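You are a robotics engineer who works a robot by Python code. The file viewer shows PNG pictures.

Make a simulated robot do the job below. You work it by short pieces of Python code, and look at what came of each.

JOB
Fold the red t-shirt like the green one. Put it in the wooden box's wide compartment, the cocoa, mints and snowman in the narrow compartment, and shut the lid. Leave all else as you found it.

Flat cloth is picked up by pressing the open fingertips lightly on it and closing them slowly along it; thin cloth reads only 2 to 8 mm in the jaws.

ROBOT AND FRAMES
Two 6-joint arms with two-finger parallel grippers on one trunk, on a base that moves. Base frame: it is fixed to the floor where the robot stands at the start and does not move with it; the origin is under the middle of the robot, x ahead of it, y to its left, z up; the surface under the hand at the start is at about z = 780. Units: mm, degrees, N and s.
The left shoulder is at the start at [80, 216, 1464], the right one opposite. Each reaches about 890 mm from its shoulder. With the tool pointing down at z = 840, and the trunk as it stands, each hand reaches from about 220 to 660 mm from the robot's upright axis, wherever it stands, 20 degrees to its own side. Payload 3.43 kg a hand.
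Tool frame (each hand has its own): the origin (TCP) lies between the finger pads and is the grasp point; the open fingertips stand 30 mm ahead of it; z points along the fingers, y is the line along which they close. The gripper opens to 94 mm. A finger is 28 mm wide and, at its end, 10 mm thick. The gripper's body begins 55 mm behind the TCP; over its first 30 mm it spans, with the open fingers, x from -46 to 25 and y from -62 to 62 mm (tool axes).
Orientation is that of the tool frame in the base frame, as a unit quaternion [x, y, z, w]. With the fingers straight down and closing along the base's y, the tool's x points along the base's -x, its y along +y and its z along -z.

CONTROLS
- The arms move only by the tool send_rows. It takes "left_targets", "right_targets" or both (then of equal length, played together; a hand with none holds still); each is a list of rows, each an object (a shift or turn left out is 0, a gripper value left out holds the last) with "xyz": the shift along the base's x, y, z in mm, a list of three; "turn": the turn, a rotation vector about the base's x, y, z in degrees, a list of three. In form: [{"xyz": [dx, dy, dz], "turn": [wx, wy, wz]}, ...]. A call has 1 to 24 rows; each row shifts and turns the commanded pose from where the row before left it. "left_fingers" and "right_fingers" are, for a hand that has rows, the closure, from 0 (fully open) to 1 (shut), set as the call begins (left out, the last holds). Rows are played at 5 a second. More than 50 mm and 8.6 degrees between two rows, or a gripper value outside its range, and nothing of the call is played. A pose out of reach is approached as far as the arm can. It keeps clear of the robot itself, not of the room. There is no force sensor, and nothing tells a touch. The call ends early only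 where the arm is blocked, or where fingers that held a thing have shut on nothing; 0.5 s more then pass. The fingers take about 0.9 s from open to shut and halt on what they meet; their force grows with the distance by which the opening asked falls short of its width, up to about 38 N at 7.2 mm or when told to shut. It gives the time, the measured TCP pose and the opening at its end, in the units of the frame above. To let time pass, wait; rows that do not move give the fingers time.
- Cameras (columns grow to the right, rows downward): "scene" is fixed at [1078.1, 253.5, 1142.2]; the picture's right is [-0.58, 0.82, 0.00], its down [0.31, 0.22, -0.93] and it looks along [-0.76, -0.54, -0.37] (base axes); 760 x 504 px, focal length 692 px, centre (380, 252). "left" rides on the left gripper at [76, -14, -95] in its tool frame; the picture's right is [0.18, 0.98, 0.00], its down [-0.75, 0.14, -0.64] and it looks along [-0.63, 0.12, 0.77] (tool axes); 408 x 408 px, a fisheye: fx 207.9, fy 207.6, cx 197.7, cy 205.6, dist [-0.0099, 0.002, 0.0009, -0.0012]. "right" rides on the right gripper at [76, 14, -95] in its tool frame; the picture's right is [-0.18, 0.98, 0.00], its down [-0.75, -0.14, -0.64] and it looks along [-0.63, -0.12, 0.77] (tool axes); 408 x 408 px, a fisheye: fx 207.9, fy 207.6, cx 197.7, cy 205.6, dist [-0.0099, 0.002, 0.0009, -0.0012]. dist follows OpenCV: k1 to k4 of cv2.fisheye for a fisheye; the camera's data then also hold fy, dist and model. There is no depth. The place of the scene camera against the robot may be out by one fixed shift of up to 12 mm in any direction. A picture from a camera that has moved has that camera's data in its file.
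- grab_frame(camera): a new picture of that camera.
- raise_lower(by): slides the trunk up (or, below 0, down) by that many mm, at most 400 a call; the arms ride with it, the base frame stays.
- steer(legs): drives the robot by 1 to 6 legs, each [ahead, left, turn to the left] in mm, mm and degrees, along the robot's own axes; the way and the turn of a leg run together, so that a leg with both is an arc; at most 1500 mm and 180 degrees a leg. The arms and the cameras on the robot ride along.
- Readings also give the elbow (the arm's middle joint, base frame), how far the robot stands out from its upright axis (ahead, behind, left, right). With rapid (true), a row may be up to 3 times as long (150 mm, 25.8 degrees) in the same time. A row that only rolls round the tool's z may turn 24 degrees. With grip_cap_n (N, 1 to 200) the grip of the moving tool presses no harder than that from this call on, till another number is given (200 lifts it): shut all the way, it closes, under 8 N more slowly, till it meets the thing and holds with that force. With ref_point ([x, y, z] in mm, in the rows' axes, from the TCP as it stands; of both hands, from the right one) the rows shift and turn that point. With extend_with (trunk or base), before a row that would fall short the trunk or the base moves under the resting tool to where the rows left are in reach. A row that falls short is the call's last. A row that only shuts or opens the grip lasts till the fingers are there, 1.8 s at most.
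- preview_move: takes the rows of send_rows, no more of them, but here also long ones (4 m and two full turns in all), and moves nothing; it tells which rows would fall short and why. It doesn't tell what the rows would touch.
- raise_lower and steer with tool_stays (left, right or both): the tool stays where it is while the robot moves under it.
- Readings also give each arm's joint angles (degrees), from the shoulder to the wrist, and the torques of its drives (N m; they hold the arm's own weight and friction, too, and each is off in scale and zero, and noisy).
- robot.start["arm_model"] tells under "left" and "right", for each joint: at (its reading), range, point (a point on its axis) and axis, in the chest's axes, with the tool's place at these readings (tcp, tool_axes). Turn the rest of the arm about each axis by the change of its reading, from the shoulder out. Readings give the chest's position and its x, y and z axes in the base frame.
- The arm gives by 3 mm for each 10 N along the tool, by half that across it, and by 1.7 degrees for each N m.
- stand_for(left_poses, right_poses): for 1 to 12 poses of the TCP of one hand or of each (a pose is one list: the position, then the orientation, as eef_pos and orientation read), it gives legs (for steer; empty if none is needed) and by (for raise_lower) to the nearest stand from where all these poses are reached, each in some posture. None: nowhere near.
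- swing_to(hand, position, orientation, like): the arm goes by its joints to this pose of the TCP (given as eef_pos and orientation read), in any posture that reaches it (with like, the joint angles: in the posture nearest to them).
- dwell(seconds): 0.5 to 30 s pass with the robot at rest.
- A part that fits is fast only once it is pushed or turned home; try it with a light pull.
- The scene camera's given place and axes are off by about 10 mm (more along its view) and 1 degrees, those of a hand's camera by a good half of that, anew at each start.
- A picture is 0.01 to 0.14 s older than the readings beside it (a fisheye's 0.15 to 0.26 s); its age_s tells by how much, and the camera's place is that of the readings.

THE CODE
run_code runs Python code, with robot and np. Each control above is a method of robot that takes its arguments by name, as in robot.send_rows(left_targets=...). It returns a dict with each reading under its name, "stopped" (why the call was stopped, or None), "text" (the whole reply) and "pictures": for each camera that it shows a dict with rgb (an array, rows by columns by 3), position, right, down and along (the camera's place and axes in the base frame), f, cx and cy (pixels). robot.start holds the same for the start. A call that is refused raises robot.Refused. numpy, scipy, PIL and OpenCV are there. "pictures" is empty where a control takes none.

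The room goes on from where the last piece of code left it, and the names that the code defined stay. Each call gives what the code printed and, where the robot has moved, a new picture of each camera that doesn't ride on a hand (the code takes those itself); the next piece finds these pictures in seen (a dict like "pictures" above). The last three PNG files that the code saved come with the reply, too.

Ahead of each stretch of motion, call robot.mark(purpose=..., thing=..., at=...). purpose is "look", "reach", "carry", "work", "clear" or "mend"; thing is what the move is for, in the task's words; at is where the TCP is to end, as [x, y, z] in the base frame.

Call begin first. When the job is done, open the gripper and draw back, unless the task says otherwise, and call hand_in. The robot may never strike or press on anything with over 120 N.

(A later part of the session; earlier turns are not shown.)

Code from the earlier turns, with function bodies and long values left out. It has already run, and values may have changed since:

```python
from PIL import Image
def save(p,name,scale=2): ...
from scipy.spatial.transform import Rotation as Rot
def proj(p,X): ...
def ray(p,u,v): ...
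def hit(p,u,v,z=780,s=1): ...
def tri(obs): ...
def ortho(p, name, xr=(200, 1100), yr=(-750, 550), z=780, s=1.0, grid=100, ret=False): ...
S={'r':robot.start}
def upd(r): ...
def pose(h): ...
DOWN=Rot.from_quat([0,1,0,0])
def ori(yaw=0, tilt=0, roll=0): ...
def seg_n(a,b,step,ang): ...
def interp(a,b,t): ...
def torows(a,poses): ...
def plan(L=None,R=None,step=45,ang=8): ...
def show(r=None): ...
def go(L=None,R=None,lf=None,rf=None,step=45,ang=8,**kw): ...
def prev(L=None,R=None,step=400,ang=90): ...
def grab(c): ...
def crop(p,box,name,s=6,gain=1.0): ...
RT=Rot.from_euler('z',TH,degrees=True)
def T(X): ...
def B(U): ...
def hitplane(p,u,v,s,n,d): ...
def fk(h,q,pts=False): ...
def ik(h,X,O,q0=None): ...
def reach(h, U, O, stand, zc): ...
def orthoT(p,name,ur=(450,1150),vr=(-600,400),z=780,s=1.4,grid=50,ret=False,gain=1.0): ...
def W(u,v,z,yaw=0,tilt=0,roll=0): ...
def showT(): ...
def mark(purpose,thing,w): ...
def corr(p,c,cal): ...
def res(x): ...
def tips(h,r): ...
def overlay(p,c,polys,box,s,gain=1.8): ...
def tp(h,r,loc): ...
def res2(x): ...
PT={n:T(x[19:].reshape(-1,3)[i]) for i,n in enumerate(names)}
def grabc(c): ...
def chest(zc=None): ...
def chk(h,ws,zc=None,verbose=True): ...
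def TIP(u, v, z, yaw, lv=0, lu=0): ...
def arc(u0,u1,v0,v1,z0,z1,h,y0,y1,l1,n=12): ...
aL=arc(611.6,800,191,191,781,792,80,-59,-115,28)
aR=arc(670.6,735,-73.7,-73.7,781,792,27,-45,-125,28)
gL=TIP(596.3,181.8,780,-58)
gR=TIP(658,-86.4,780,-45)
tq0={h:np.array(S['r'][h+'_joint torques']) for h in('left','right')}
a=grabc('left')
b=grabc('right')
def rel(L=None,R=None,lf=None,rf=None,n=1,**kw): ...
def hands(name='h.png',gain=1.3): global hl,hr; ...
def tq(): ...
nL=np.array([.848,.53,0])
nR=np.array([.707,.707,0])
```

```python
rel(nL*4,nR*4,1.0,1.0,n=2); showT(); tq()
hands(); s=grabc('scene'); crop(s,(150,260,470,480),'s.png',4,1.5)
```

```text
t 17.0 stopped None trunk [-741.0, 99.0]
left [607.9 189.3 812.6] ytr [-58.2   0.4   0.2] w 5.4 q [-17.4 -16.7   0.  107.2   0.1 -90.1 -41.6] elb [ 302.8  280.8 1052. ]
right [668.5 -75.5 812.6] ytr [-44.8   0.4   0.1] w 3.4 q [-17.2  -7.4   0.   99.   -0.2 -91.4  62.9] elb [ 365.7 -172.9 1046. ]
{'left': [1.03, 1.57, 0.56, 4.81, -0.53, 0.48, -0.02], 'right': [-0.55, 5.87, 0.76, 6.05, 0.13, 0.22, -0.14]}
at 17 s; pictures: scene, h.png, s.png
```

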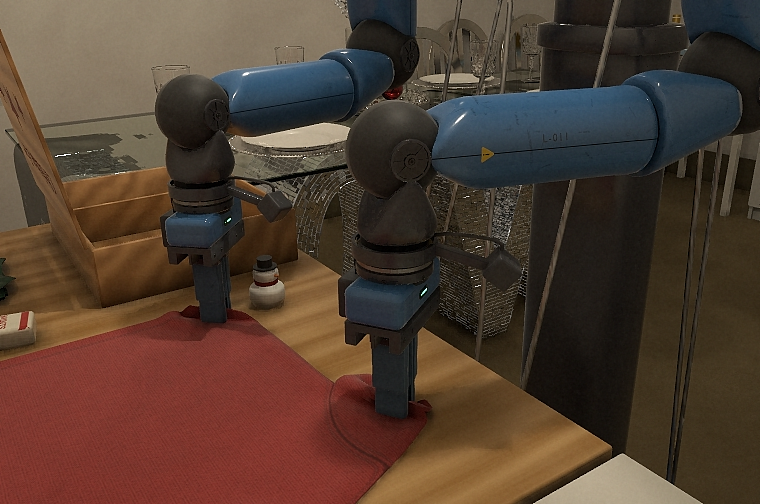

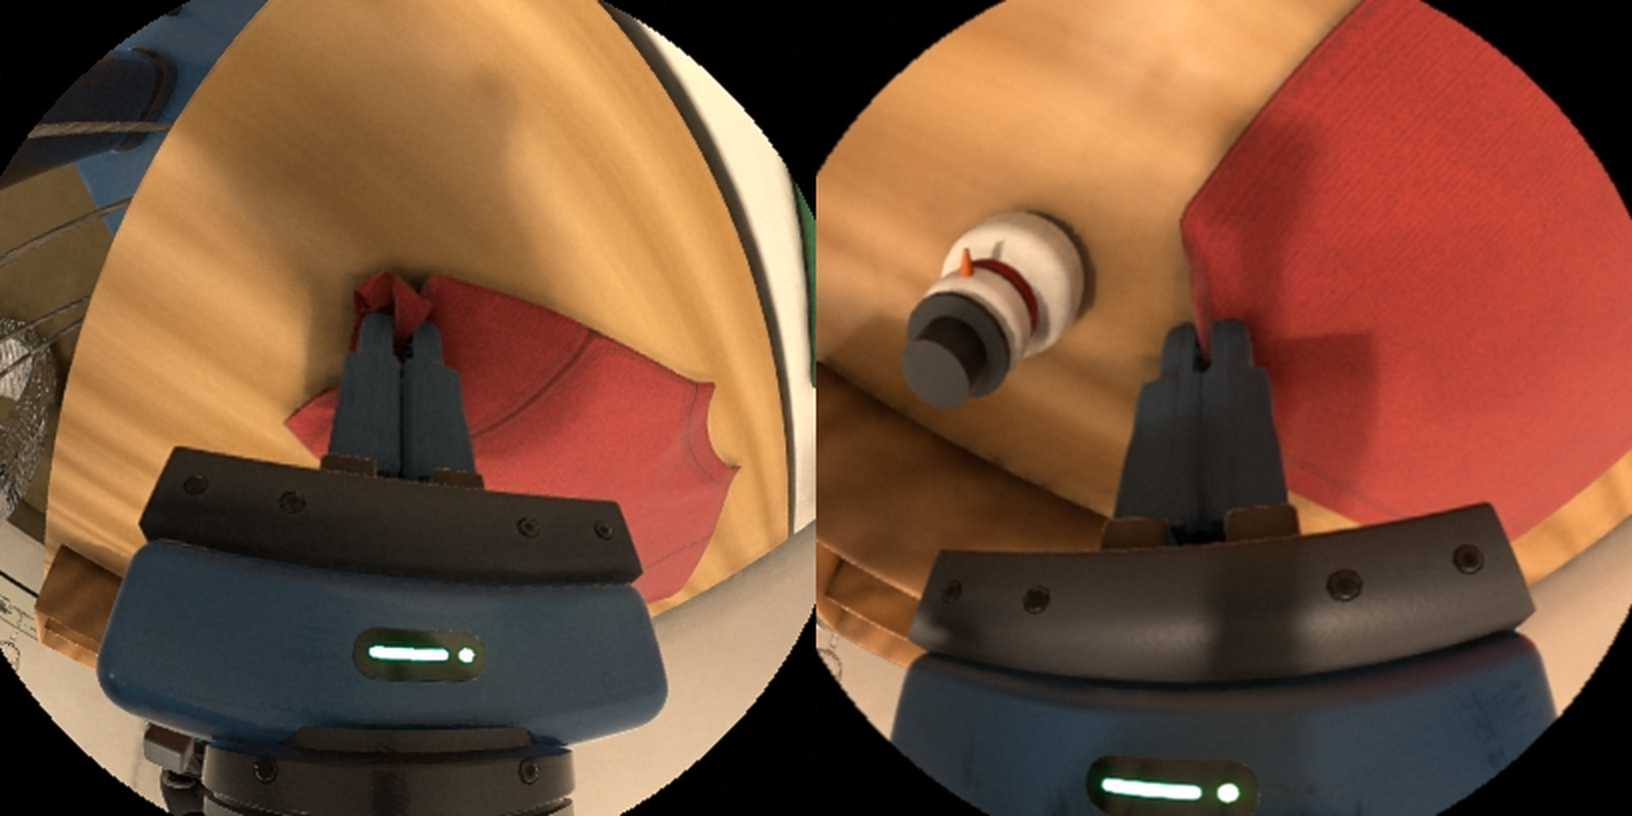

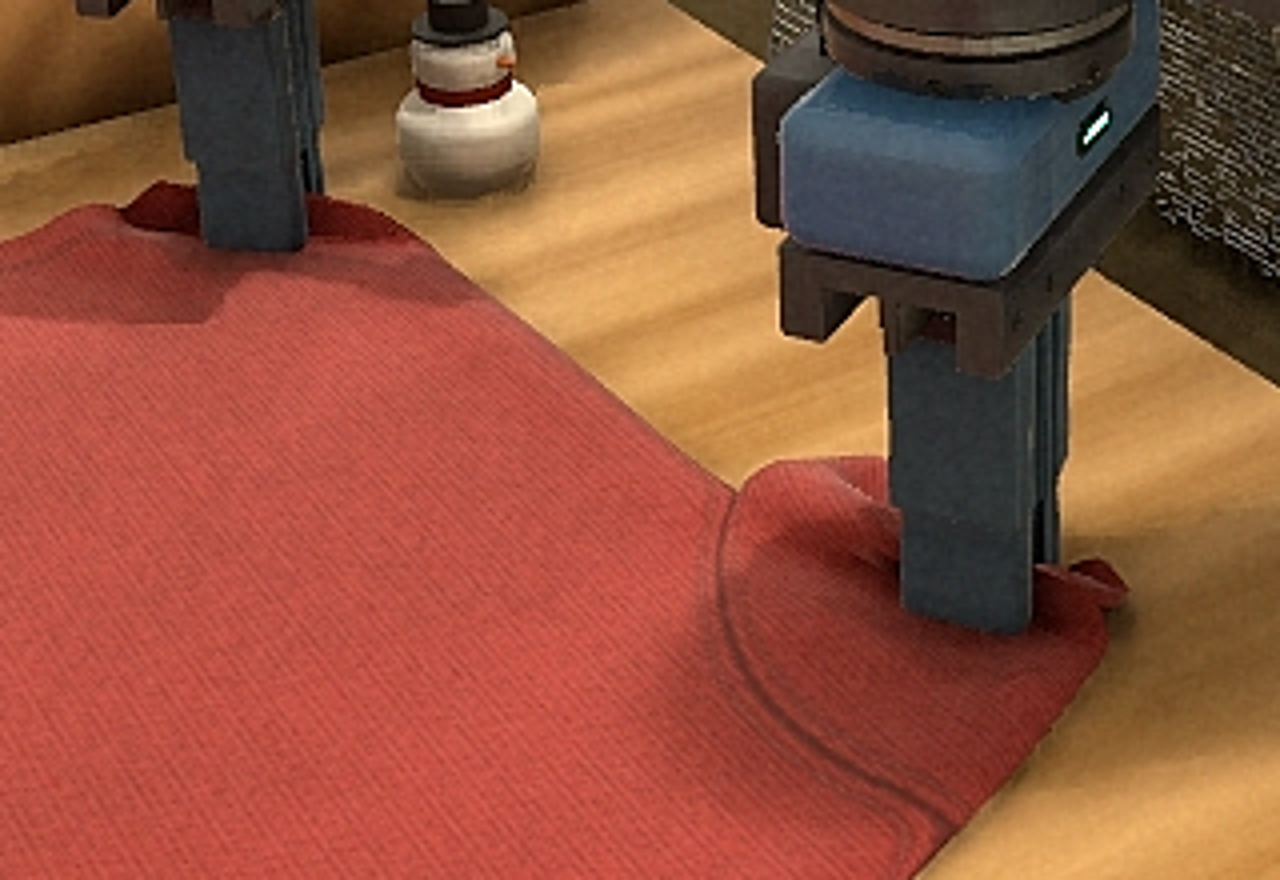

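```python
CMD={'left':(gL[0]+B(nL*15),gL[1]),'right':(gR[0]+B(nR*15),gR[1])}
def meas(h):
    r=S['r']; return np.array(r[h+'_eef_pos'],float),Rot.from_quat(r[h+'_orientation'])
def pose(h): return CMD[h]
def resync():
    for h in CMD: CMD[h]=meas(h)
def go(L=None,R=None,lf=None,rf=None,step=45,ang=8,**kw):
    t=plan(L,R,step,ang); n=len(next(iter(t.values())))
    for i in range(0,n,24):
        a={k:v[i:i+24] for k,v in t.items()}
        if lf is not None and L is not None: a['left_fingers']=lf
        if rf is not None and R is not None: a['right_fingers']=rf
        r=upd(robot.send_rows(**a,**kw))
        if r['stopped']: print('STOPPED',r['text']); resync(); return r
    for h,w in(('left',L),('right',R)):
        if w is not None:
            CMD[h]=(np.array(w[-1][0],float),w[-1][1])
            e=np.linalg.norm(meas(h)[0]-CMD[h][0])
            if e>6: print('OFF',h,e,r['text'][:400])
    return r
def rel(L=None,R=None,lf=None,rf=None,n=1,**kw):
    f=lambda h,d: None if d is None else [(CMD[h][0]+B(d)*(i+1)/n,CMD[h][1]) for i in range(n)]
    return go(f('left',L),f('right',R),lf,rf,**kw)
def arc(u0,u1,v0,v1,z0,z1,h,y0,y1,l1,n=12,lu1=0):
    ws=[]
    for i in range(1,n+1):
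        t=i/n; a=np.pi*t; s=(1-np.cos(a))/2
        ws.append(TIP(u0+(u1-u0)*s,v0+(v1-v0)*s,z0+(z1-z0)*s+h*np.sin(a),y0+(y1-y0)*t,l1*t**1.6,lu1*t**1.6))
    return ws
aL=arc(609,798,189.7,191,782.5,794,80,-58,-112,22,14); aR=arc(668.6,735,-75.8,-74,782.5,793,27,-45,-122,22,14)
print(chk('left',aL,None,False),chk('right',aR,None,False))
mark('work','red t-shirt',aL[-1])
go(L=aL[:11],R=aR[:11]); showT()
hands(); s=grabc('scene'); crop(s,(60,250,420,504),'s.png',4,1.5)
```

```text
[0. 0. 0. 0. 0. 0. 0. 0. 0. 0. 0. 0. 0. 0.] [0. 0. 0. 0. 0. 0. 0. 0. 0. 0. 0. 0. 0. 0.]
t 19.8 stopped None trunk [-741.0, 99.0]
left [785.  190.9 872. ] ytr [-99.9   2.8 -14.8] w 5.1 q [  -9.3   19.4    0.    75.4    2.5 -109.7  -91.2] elb [ 522.7  238.1 1080. ]
right [734.9 -73.5 838.2] ytr [-105.     4.3  -14.2] w 3.4 q [ -12.5   11.     0.    81.3    3.1 -106.7  119.4] elb [ 477.4 -146.1 1061. ]
at 20 s; pictures: scene, h.png, s.png
```

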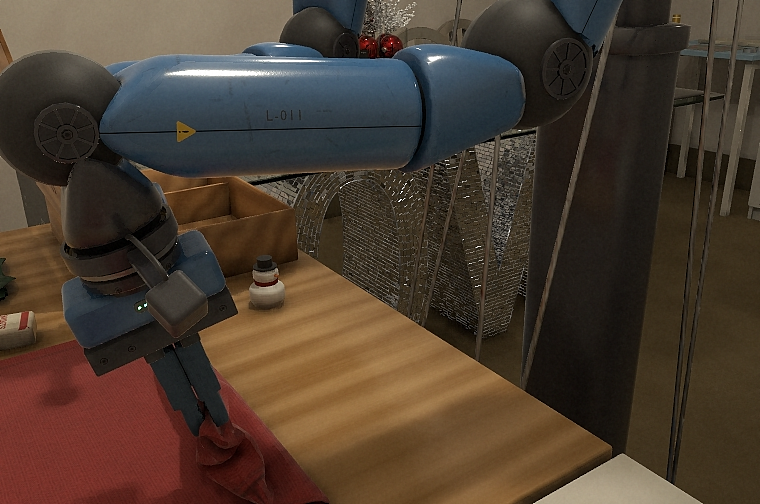

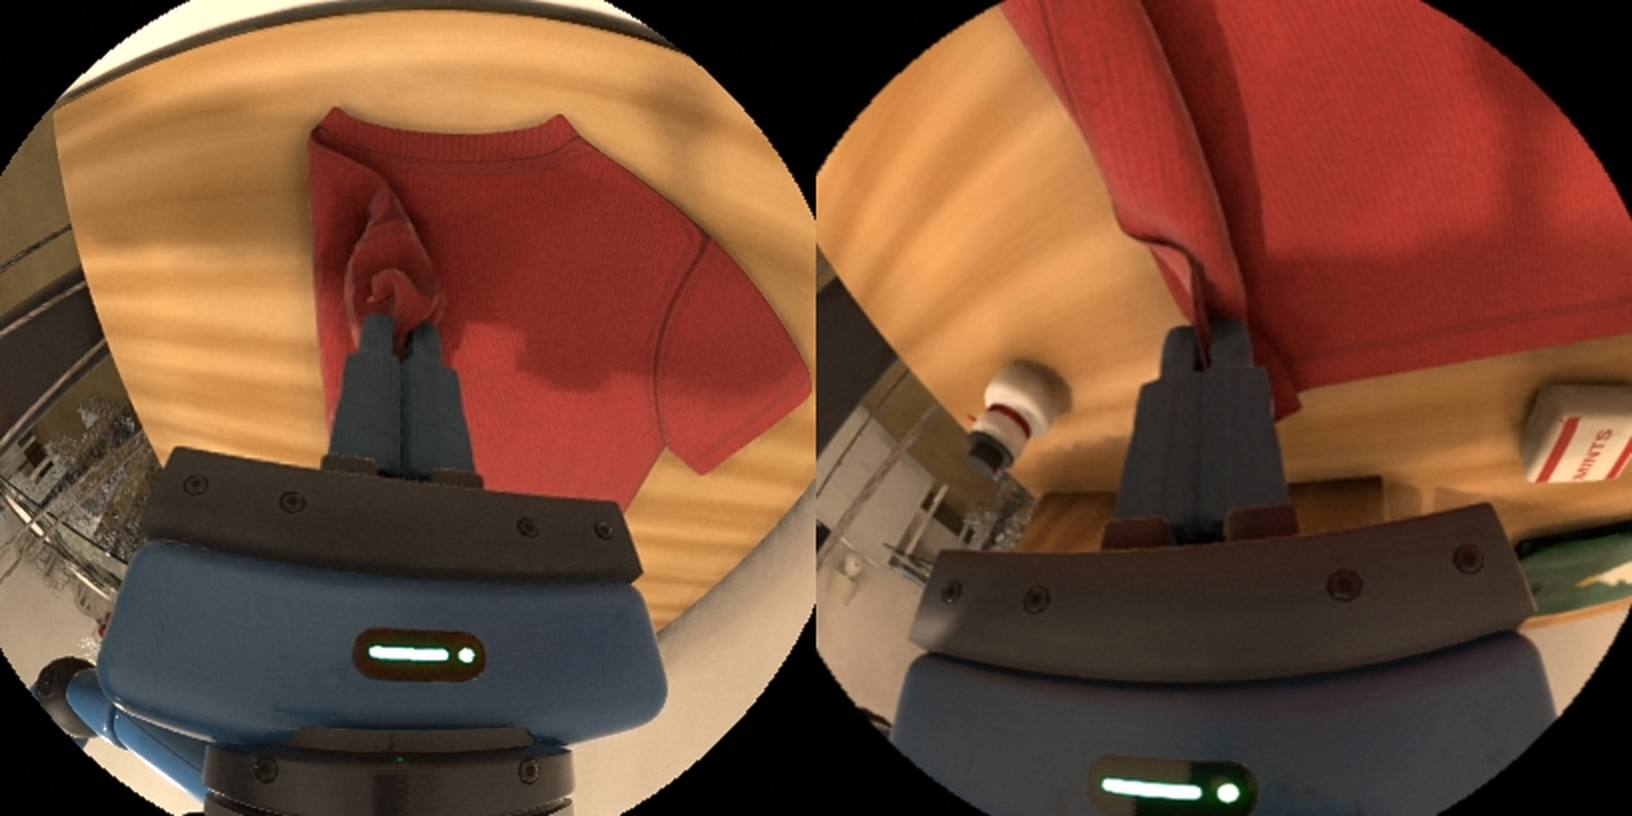

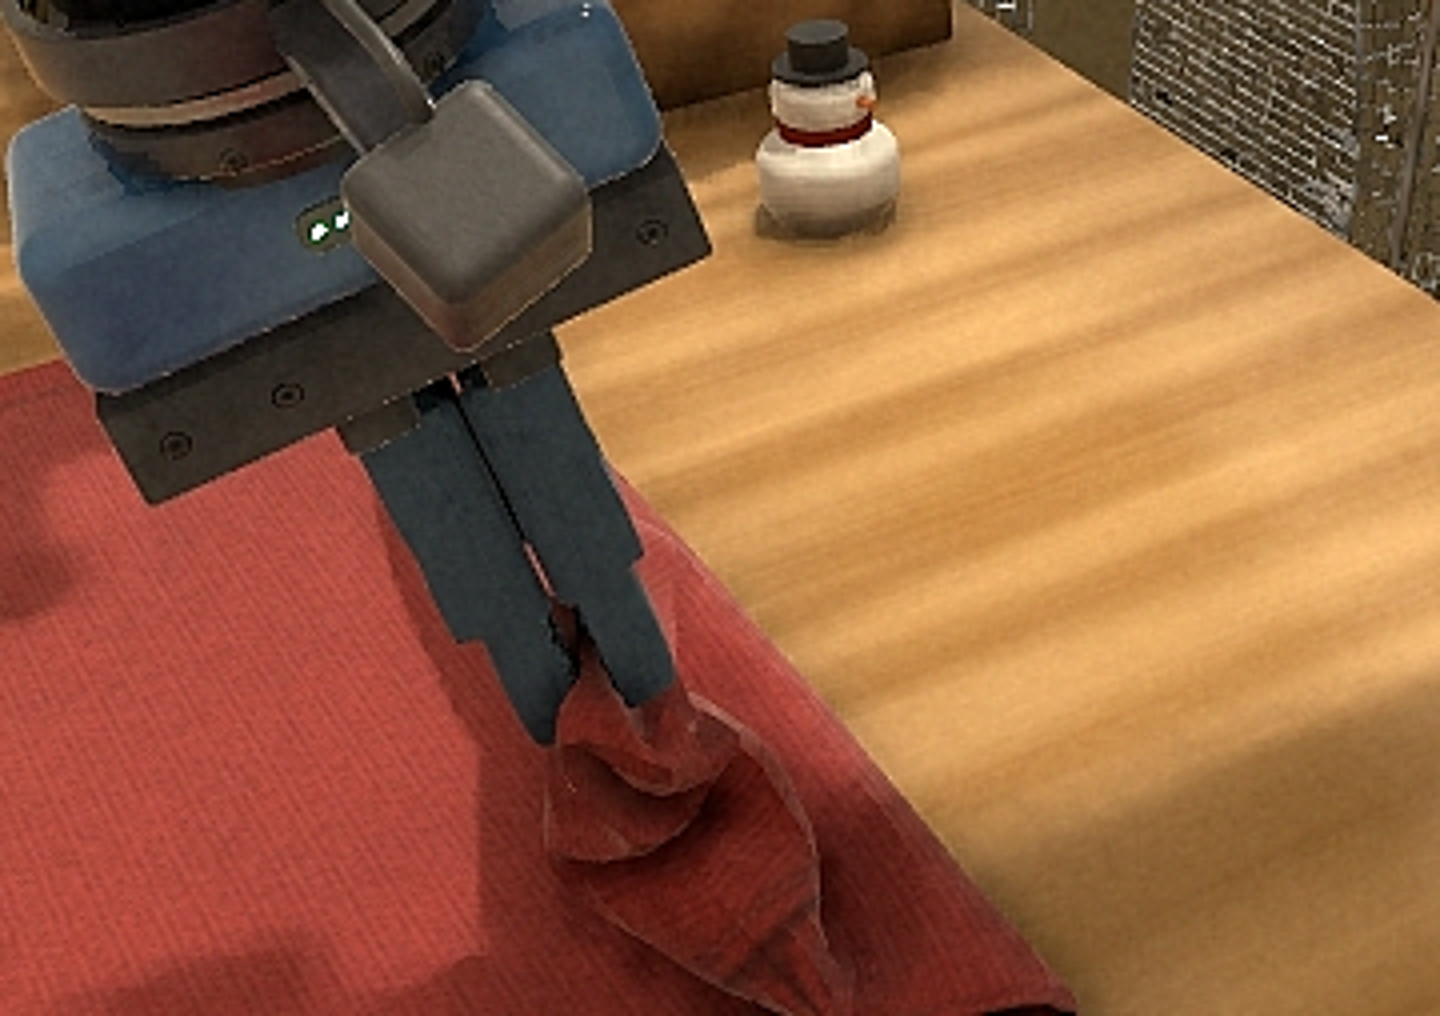

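```python
orthoT(hl,'a.png',ur=(620,1060),vr=(0,330),z=784,s=2.5,grid=20,gain=1.4)
orthoT(hr,'b.png',ur=(620,960),vr=(-150,150),z=784,s=2.5,grid=20,gain=1.4)
orthoT(s,'c.png',ur=(620,960),vr=(-150,250),z=784,s=2.5,grid=20,gain=1.6)
```

```text
at 20 s; pictures: a.png, b.png, c.png
```

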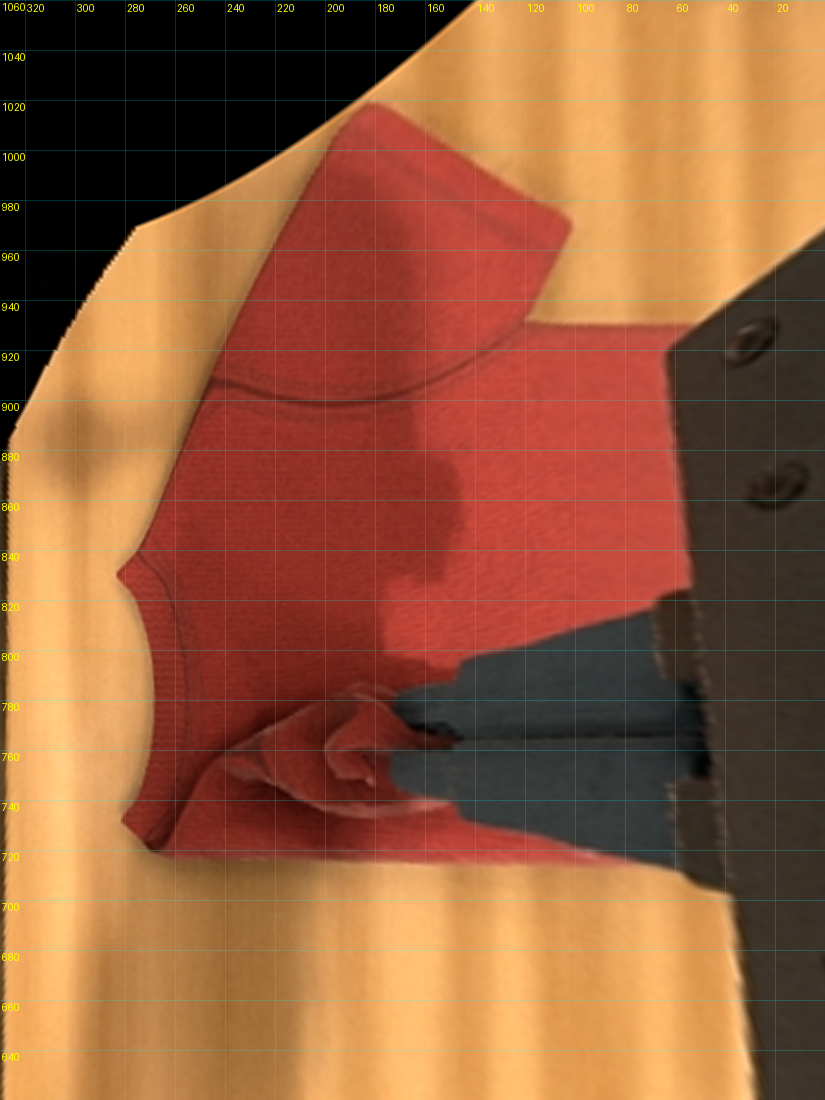

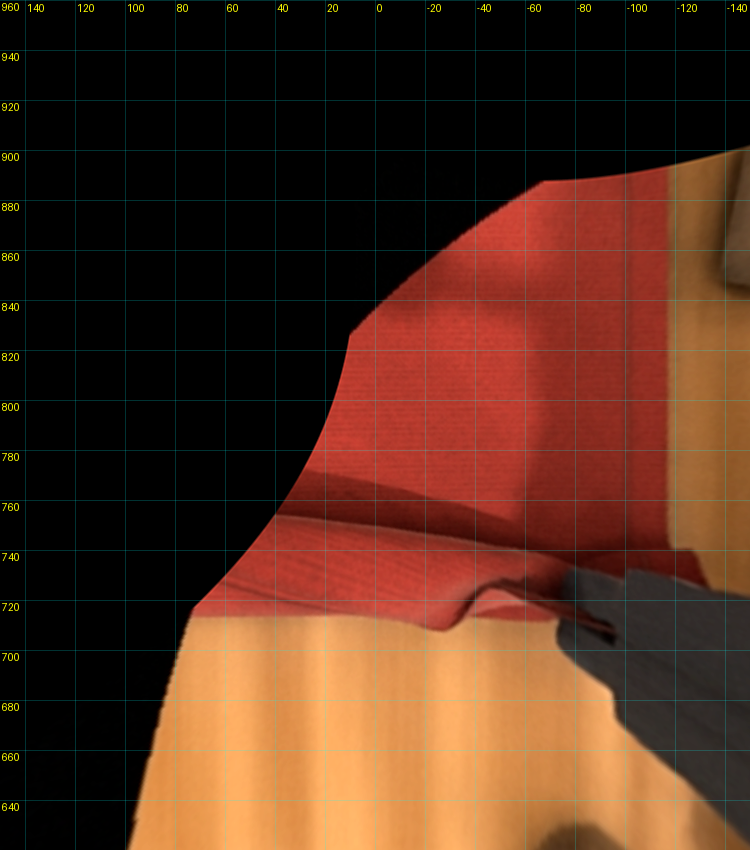

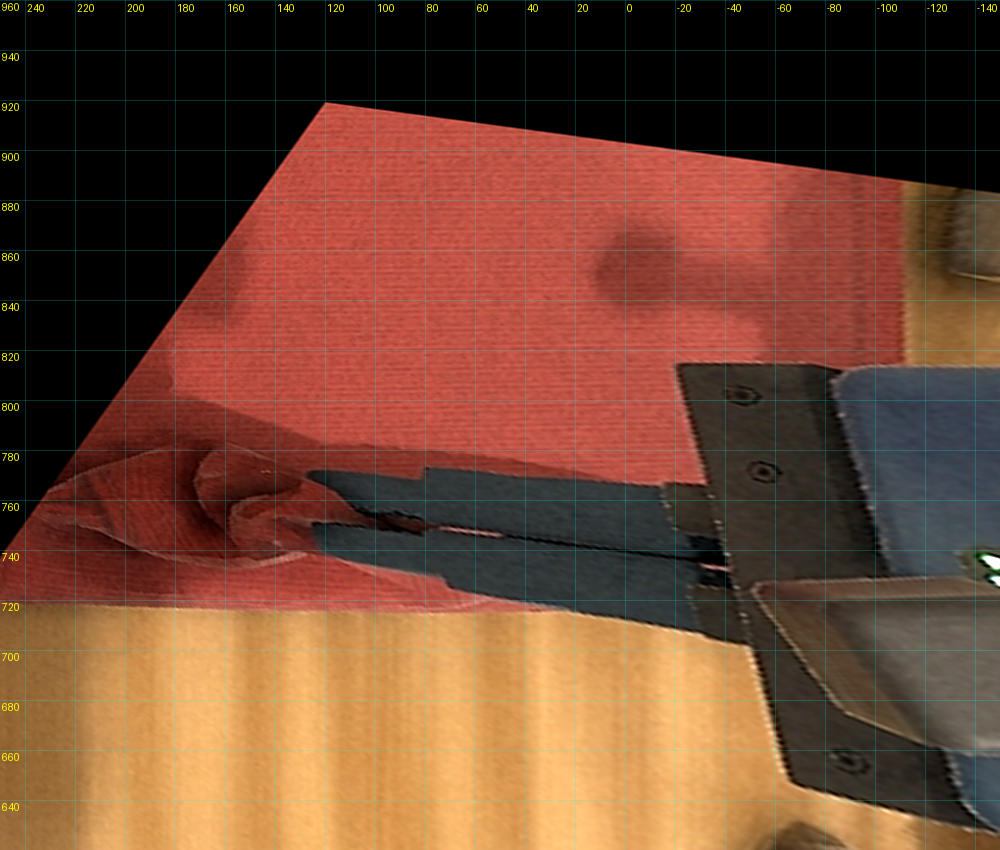

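```python
for nm,q in [('tFL',(55,110)),('colN',(334,106)),('colF',(562,114)),('left edge',(430,11)),('pitF',(665,446)),('front',(155,455)),('back',(690,590))]:
    print(nm,T(hit(hl,*q,z=779 if nm in('tFL','left edge','front','back') else 782,s=2)))
for nm,q in [('bBLb',(1382-816,477)),('bFLb',(1043-816,493)),('hem',(1400-816,372))]:
    print(nm,T(hit(hr,*q,z=779.5,s=2)))
print(PT['tFL'],PT['tBL'],PT['bBLb'],PT['bFLb'])
print(S['r']['robot x, y, heading'],S['r']['chest position'])
```

```text
tFL [502.3 331.8 779. ]
colN [730.9 281.7 782. ]
colF [831.3 283.7 782. ]
left edge [773.8 328.4 779. ]
pitF [932.7 118.3 782. ]
front [495.2 -16.4 779. ]
back [1059.6  -55.   779. ]
bBLb [ 766.5 -191.2  779.5]
bFLb [ 504.1 -181.8  779.5]
hem [ 785.5 -120.5  779.5]
[491.5 333.9 778.2] [1085.5  329.   778.4] [ 768.3 -188.8  778.4] [ 507.9 -180.7  778.4]
[289.2, -62.3, -19.7] [288.6, -60.3, 1409.6]
at 20 s; pictures: none, as the robot has not moved
```

```python
pl=[(745,868,-98,10),(712,889,-95,4),(692,874,-95,4),(715,856,-100,10),(750,822,-108,18),(782,796,-112,22)]
pr=[(720,816,-103,12),(708,822,-100,8),(694,812,-100,8),(702,806,-106,13),(712,799,-114,18),(720,794,-120,22)]
Lp=[TIP(u,187,z,y,l) for u,z,y,l in pl]; Rp=[TIP(u,-78,z,y,l) for u,z,y,l in pr]
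print(chk('left',Lp,None,False),chk('right',Rp,None,False))
mark('mend','red t-shirt',Lp[-1])
go(L=Lp,R=Rp,step=22); showT()
hands(); s=grabc('scene'); crop(s,(60,250,420,504),'s.png',4,1.5)
def ortho2(ps,name,ur=(640,1040),vr=(-150,330),z=784,s=2,grid=20,gain=1.4):
    ims=[]
    for p in ps: orthoT(p,'_t.jpg',ur=ur,vr=vr,z=z,s=s,grid=grid,gain=gain); ims.append(np.array(Image.open('_t.jpg')))
    Image.fromarray(np.hstack(ims)).save(name)
ortho2([hl,hr],'o.png')
```

```text
[0. 0. 0. 0. 0. 0.] [0. 0. 0. 0. 0. 0.]
t 23.1 stopped None trunk [-741.0, 99.0]
left [793.1 187.2 823.6] ytr [-110.6    8.2  -20.4] w 5.1 q [  -9.2   27.4    0.    52.6    3.3 -101.7 -103.7] elb [ 566.6  232.1 1105. ]
right [730.6 -77.9 822.9] ytr [-118.2   11.   -18.9] w 3.4 q [ -11.4   14.6    0.    72.1    4.4 -108.2  132.8] elb [ 499.7 -143.  1068. ]
at 23 s; pictures: scene, h.png, s.png, o.png
```

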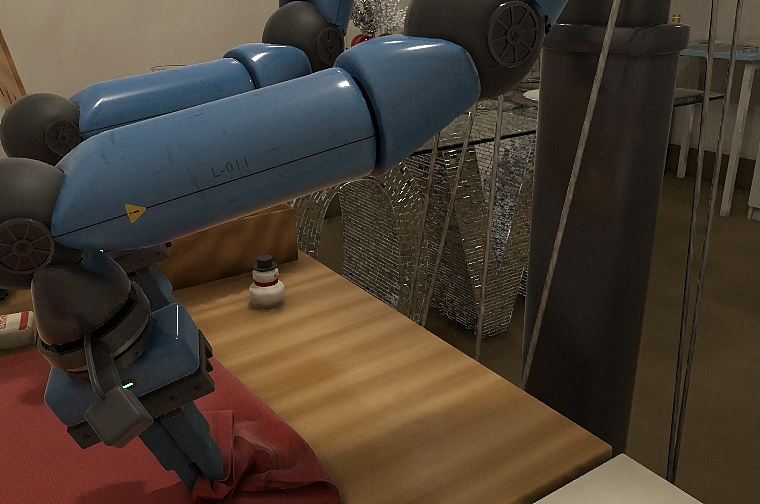

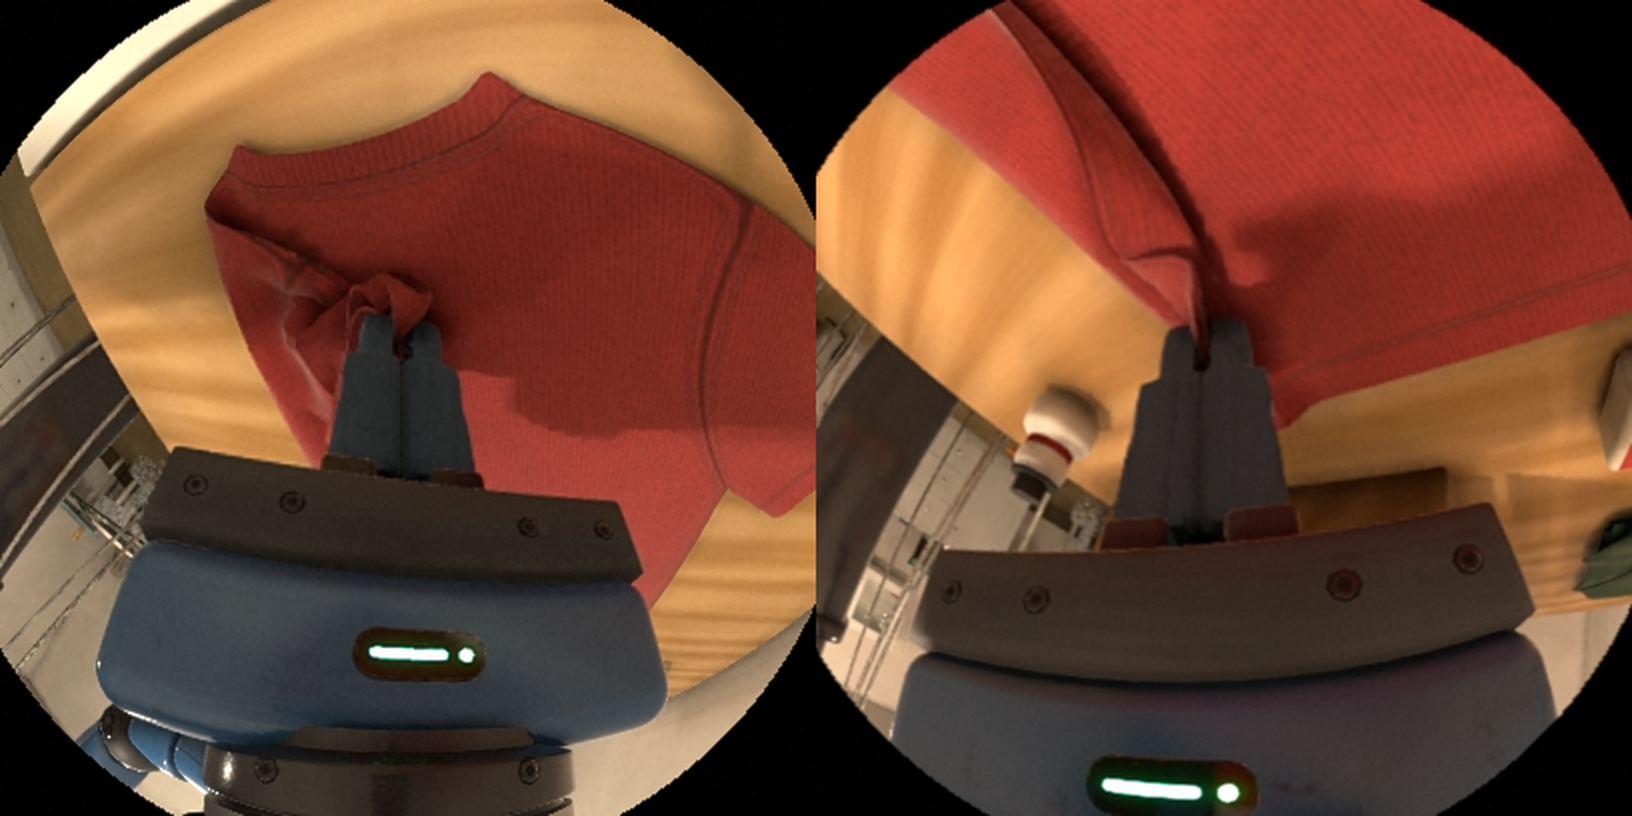

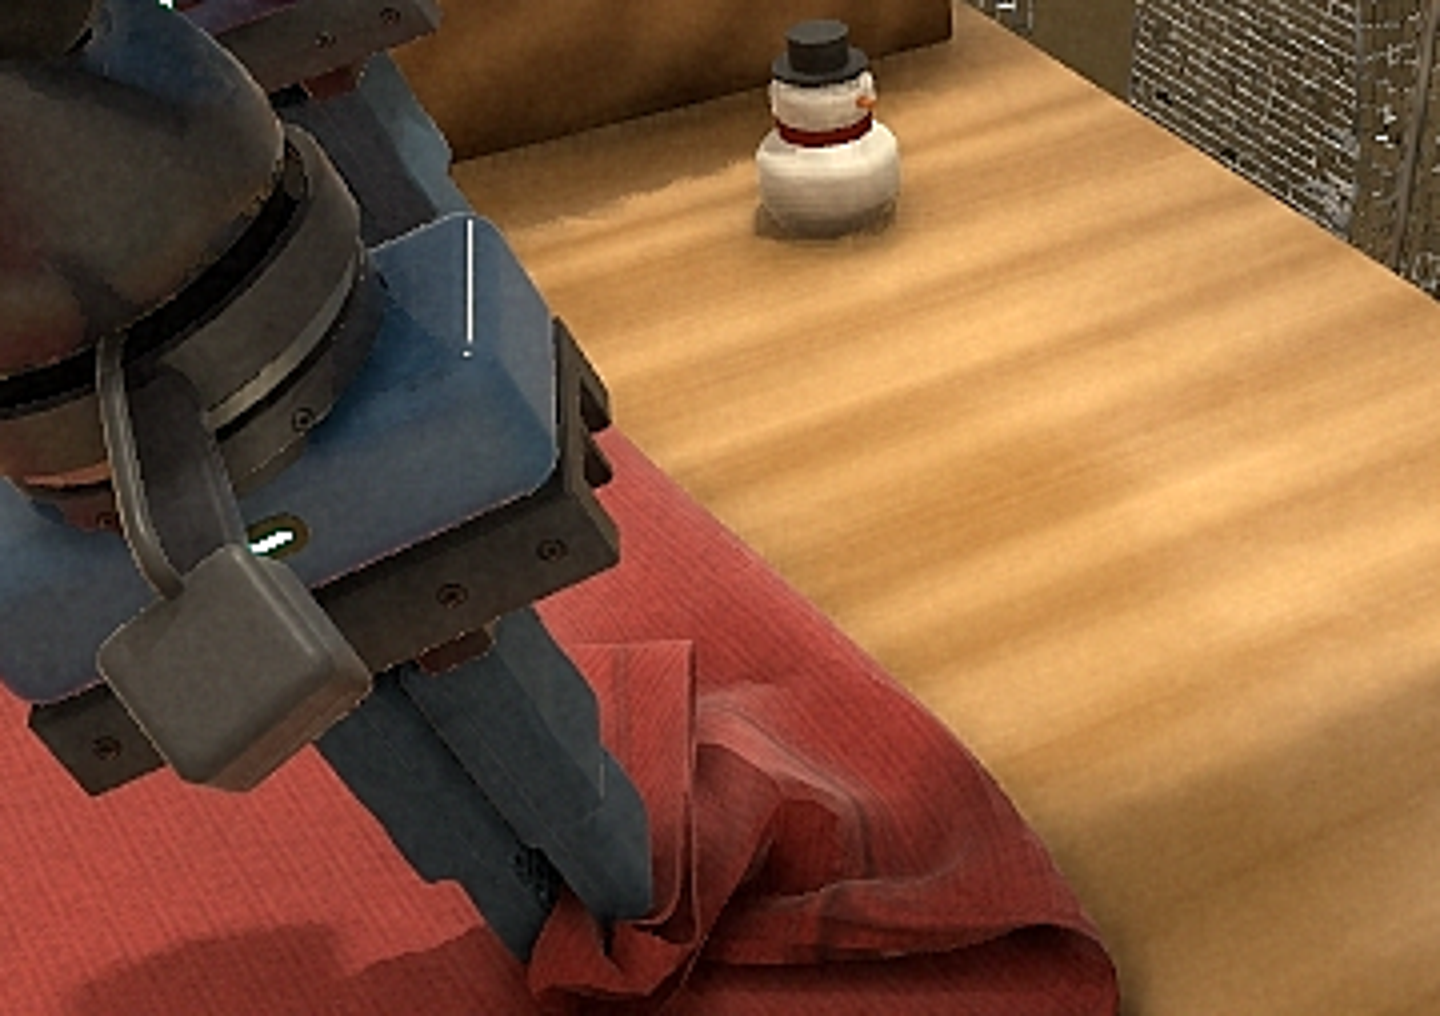

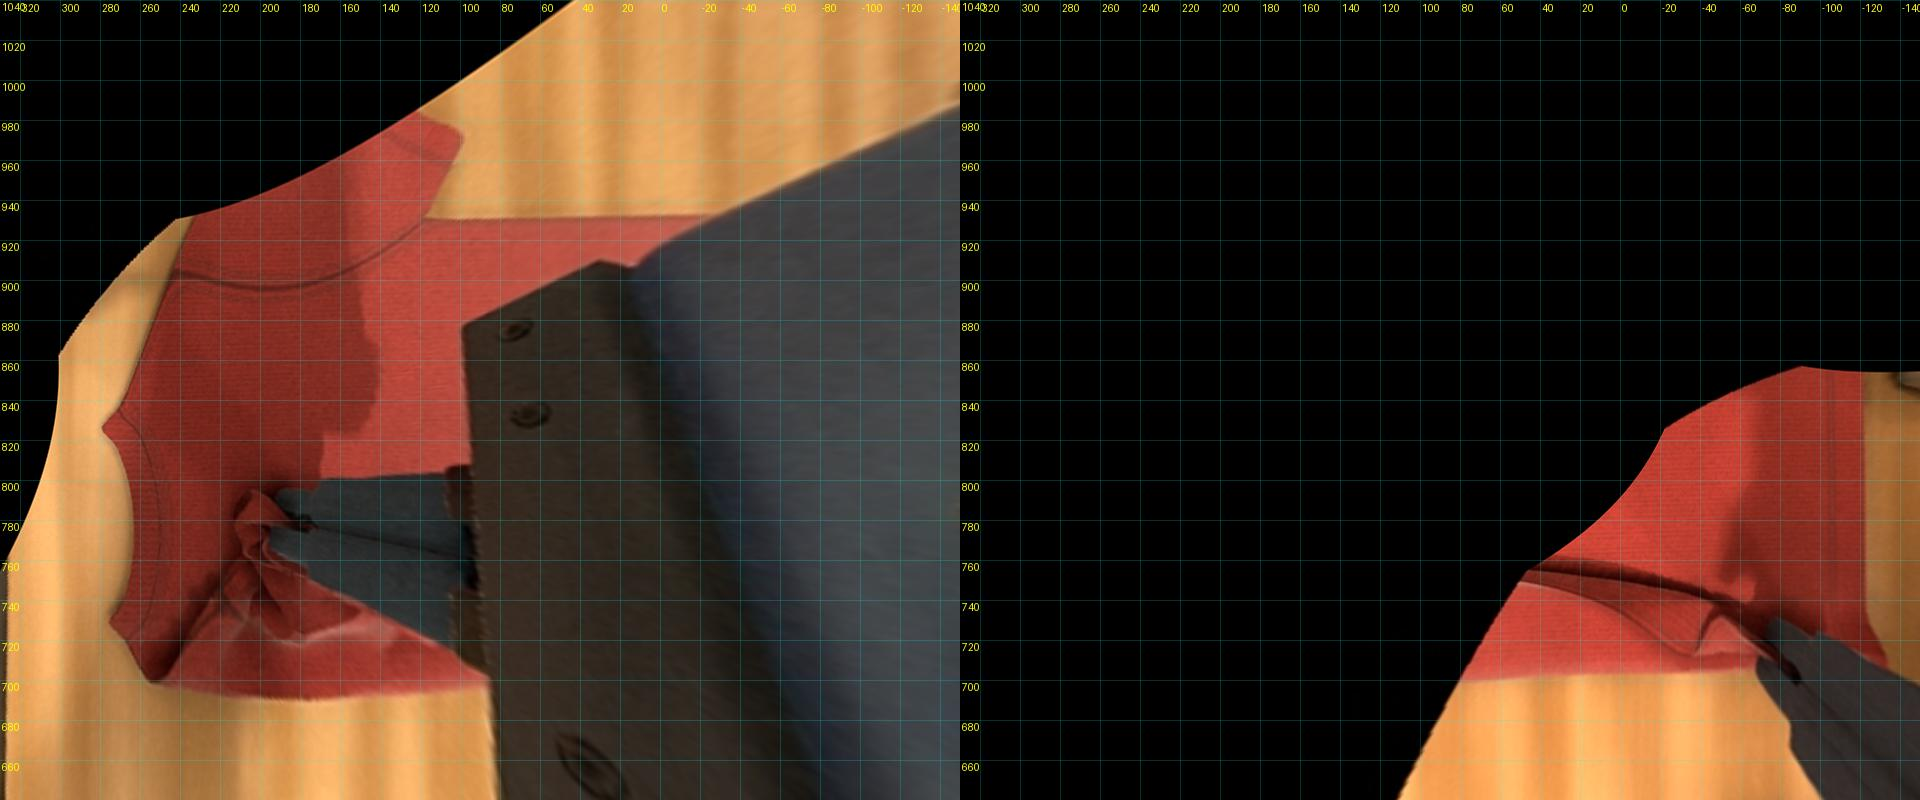

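```python
mark('work','red t-shirt',TIP(850,165,805,-112,15))
go(L=[TIP(797,186,796,-114,22)],R=[TIP(723,-78,793,-122,22)],step=10)
go(L=[TIP(800,185,796,-114,22),TIP(822,176,796,-114,19),TIP(848,165,798,-114,15),TIP(865,160,825,-114,8)],
   R=[TIP(726,-80,793,-122,22),TIP(745,-90,792,-122,19),TIP(768,-98,793,-122,15),TIP(785,-95,820,-122,8)],lf=0.8,rf=0.83,step=[3,14,14,30]); showT()
hands(); s=grabc('scene'); crop(s,(60,250,420,504),'s.png',4,1.5); ortho2([hl,hr],'o.png')
```

```text
t 26.1 stopped None trunk [-741.0, 99.0]
left [868.6 159.9 854.7] ytr [-113.8    3.4   -7.2] w 19.0 q [ -11.6   32.2    0.    52.7    1.8  -92.7 -103.3] elb [ 589.5  219.3 1123. ]
right [789.  -94.1 850.5] ytr [-121.9    4.5   -6.5] w 16.3 q [  -9.    15.     0.    78.9    1.1 -101.7  132.2] elb [ 502.4 -147.4 1069. ]
at 26 s; pictures: scene, h.png, s.png, o.png
```

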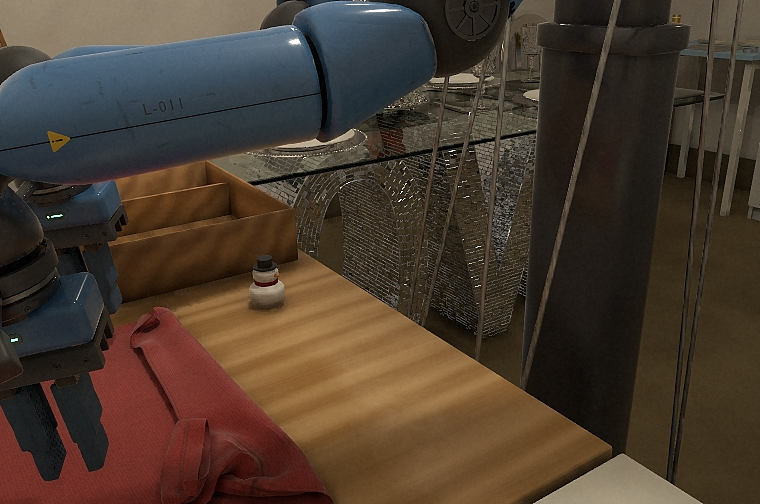

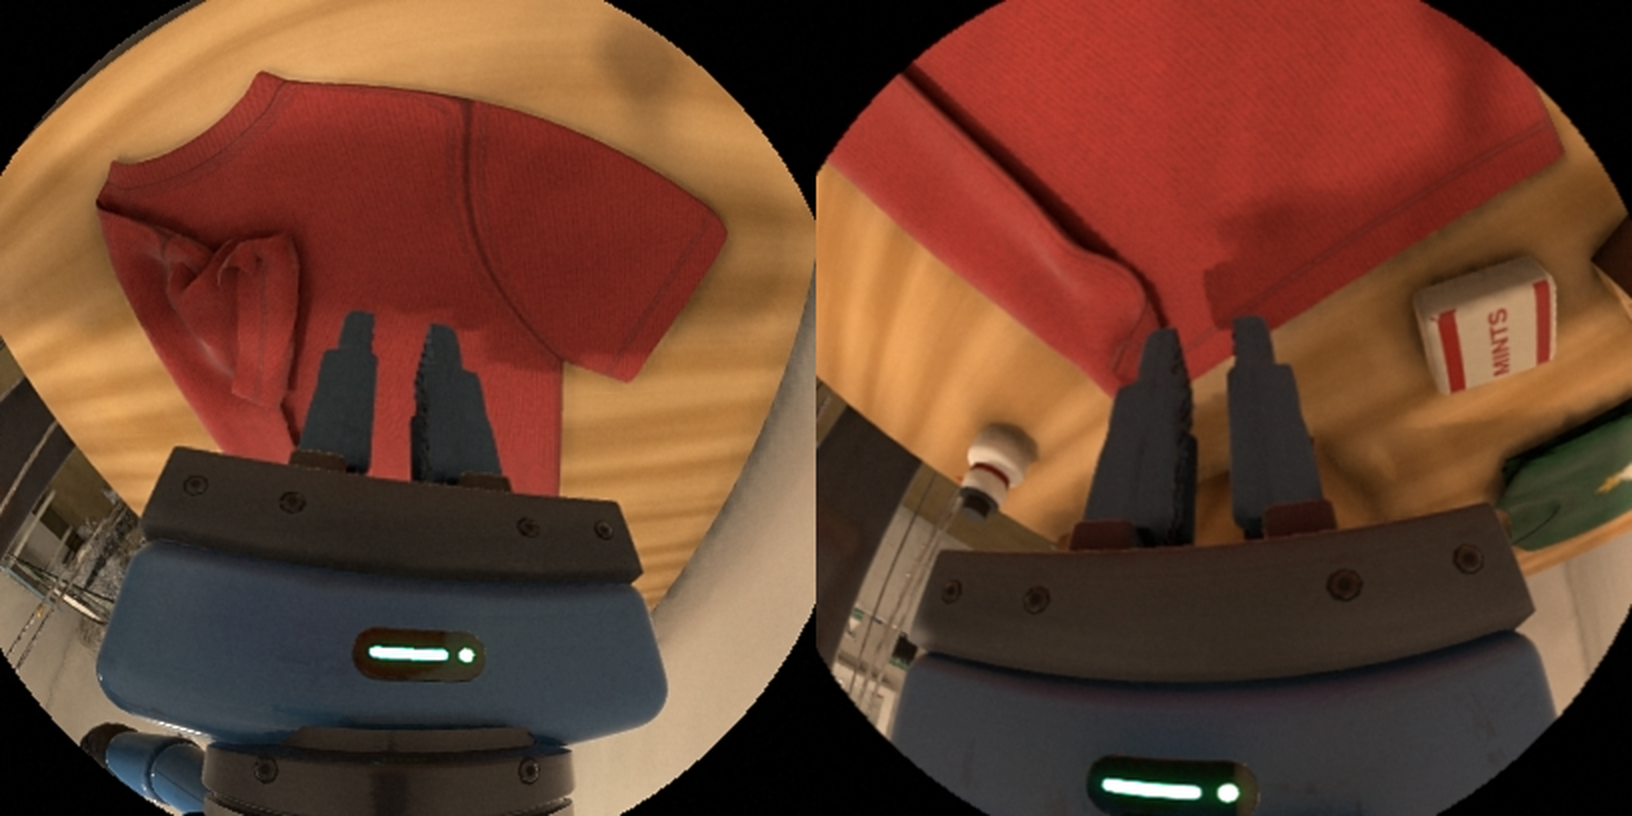

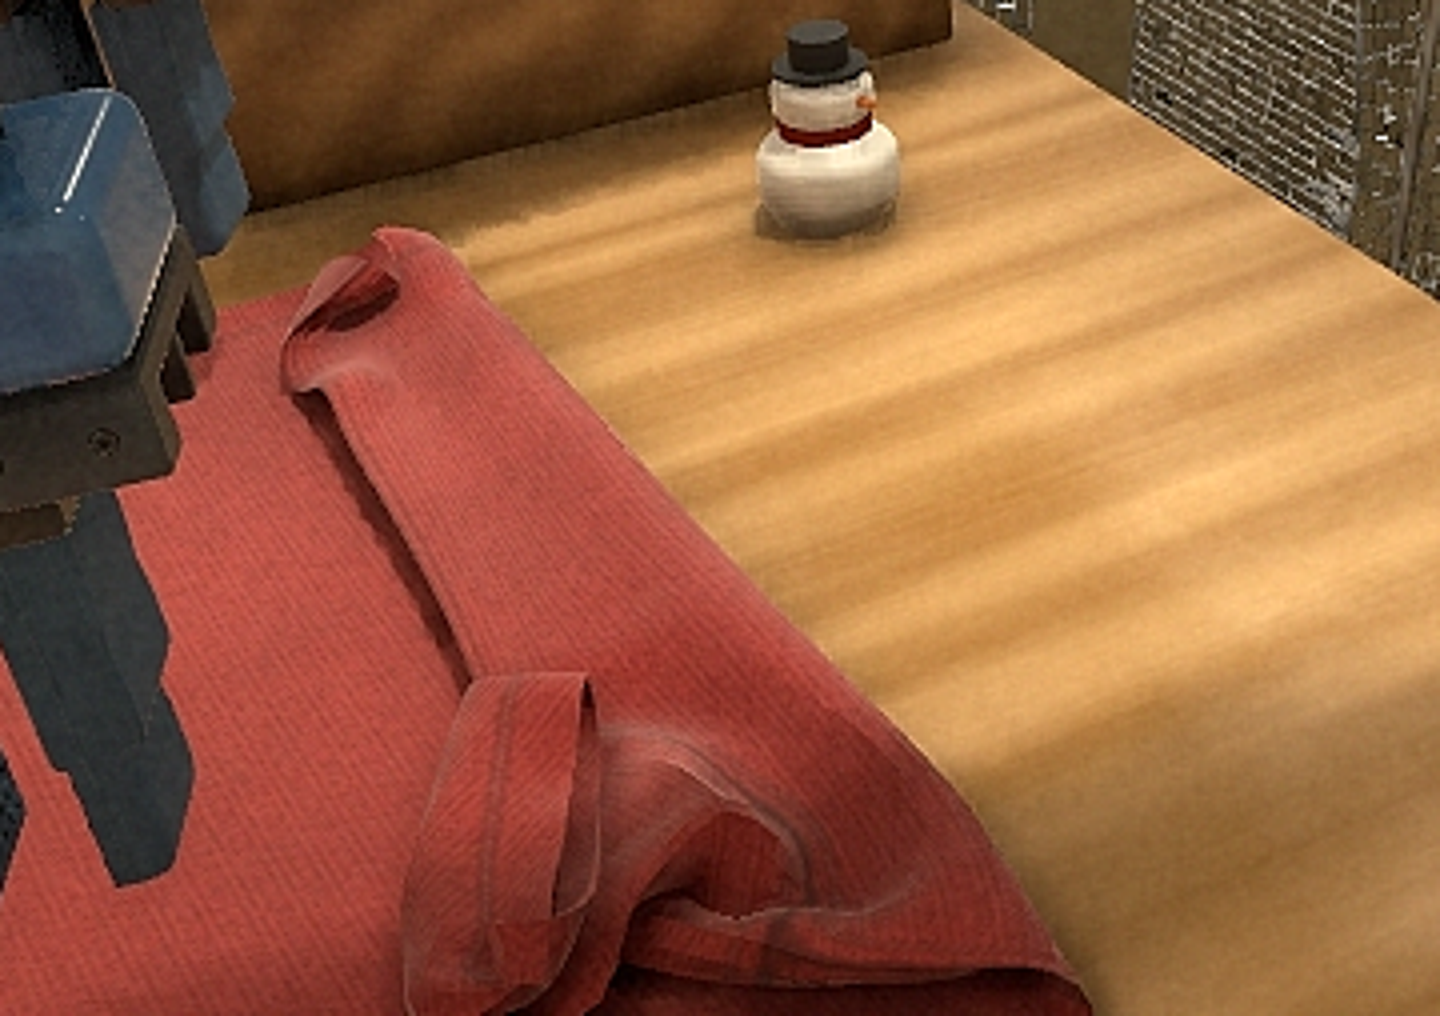

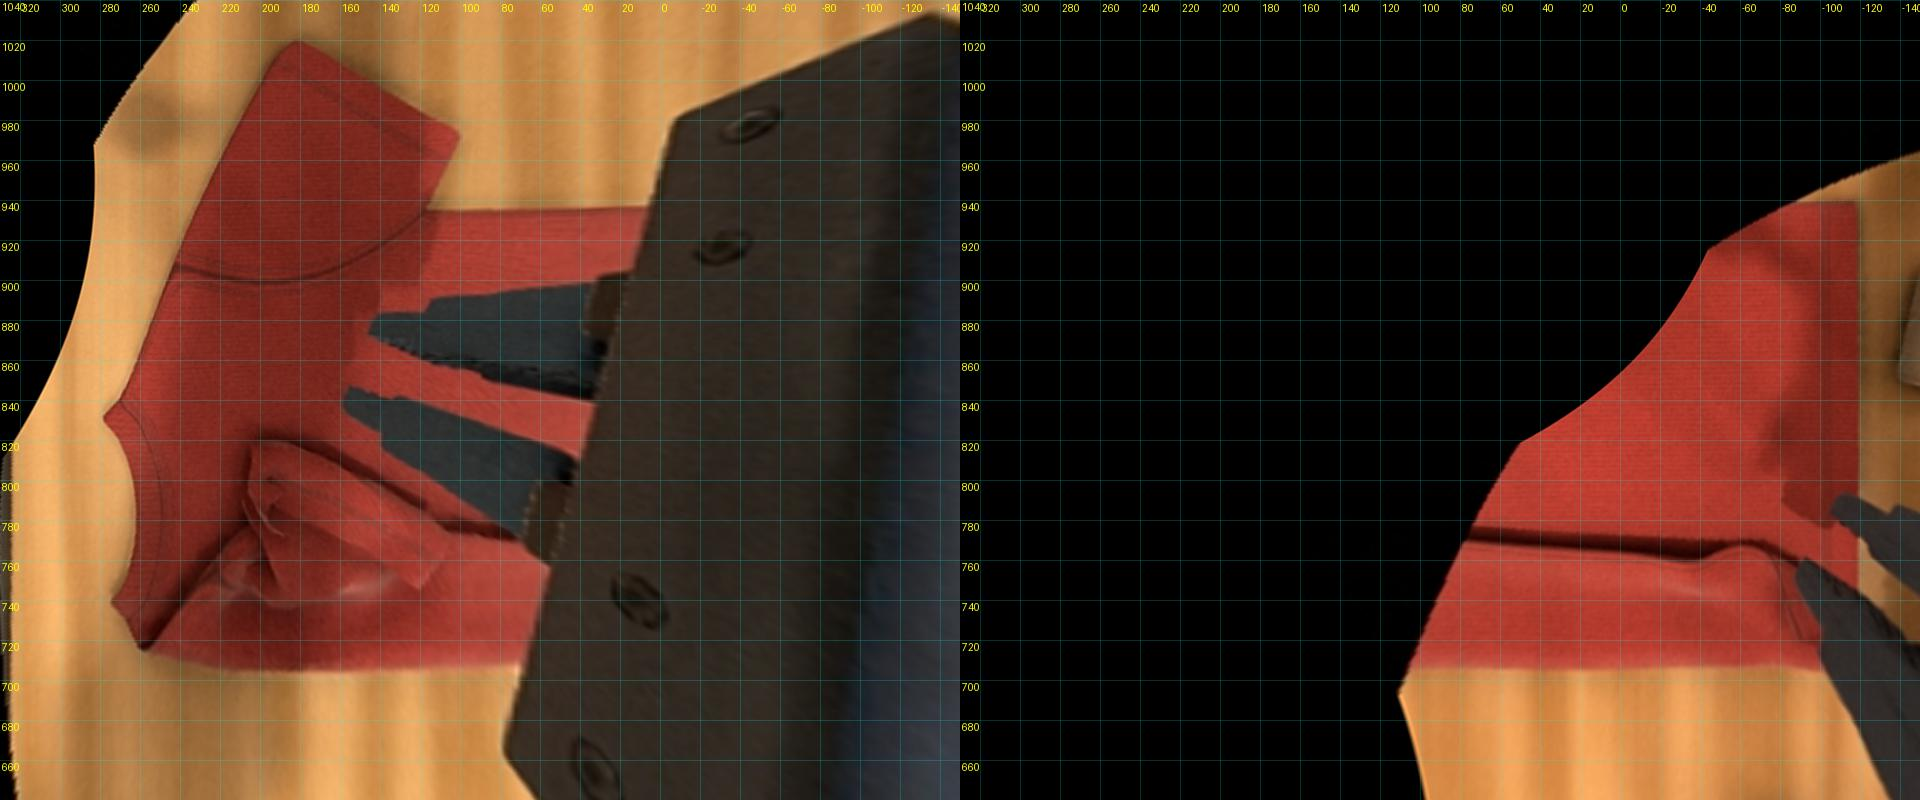

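```python
crop(hl,(40,90,180,230),'a.png',8,1.8)
for nm,a,b in [('cuff corner',(206.75,418.5),(117,196)),('cuff corner2',(178,420),(137,201)),('cuff other end',(199,479),(118,133)),('fold at shoulder',(330,497),(49,103))]:
    X,e=tri([(s,a[0]-.5,a[1]-.5,1),(hl,b[0]-.5,b[1]-.5,1)]);print(nm,T(X),e)
crop(hr,(90,90,220,220),'b.png',8,1.5)
orthoT(s,'c.png',ur=(660,900),vr=(-160,260),z=786,s=3,grid=20,gain=1.7)
```

```text
cuff corner [762.  132.3 800.7] [0.5, 0.5]
cuff corner2 [783.3 121.9 801.2] [1.3, 1.3]
cuff other end [795.3 198.8 798.6] [1.3, 1.3]
fold at shoulder [717.4 257.3 785.4] [0.0, 0.0]
at 26 s; pictures: a.png, b.png, c.png
```

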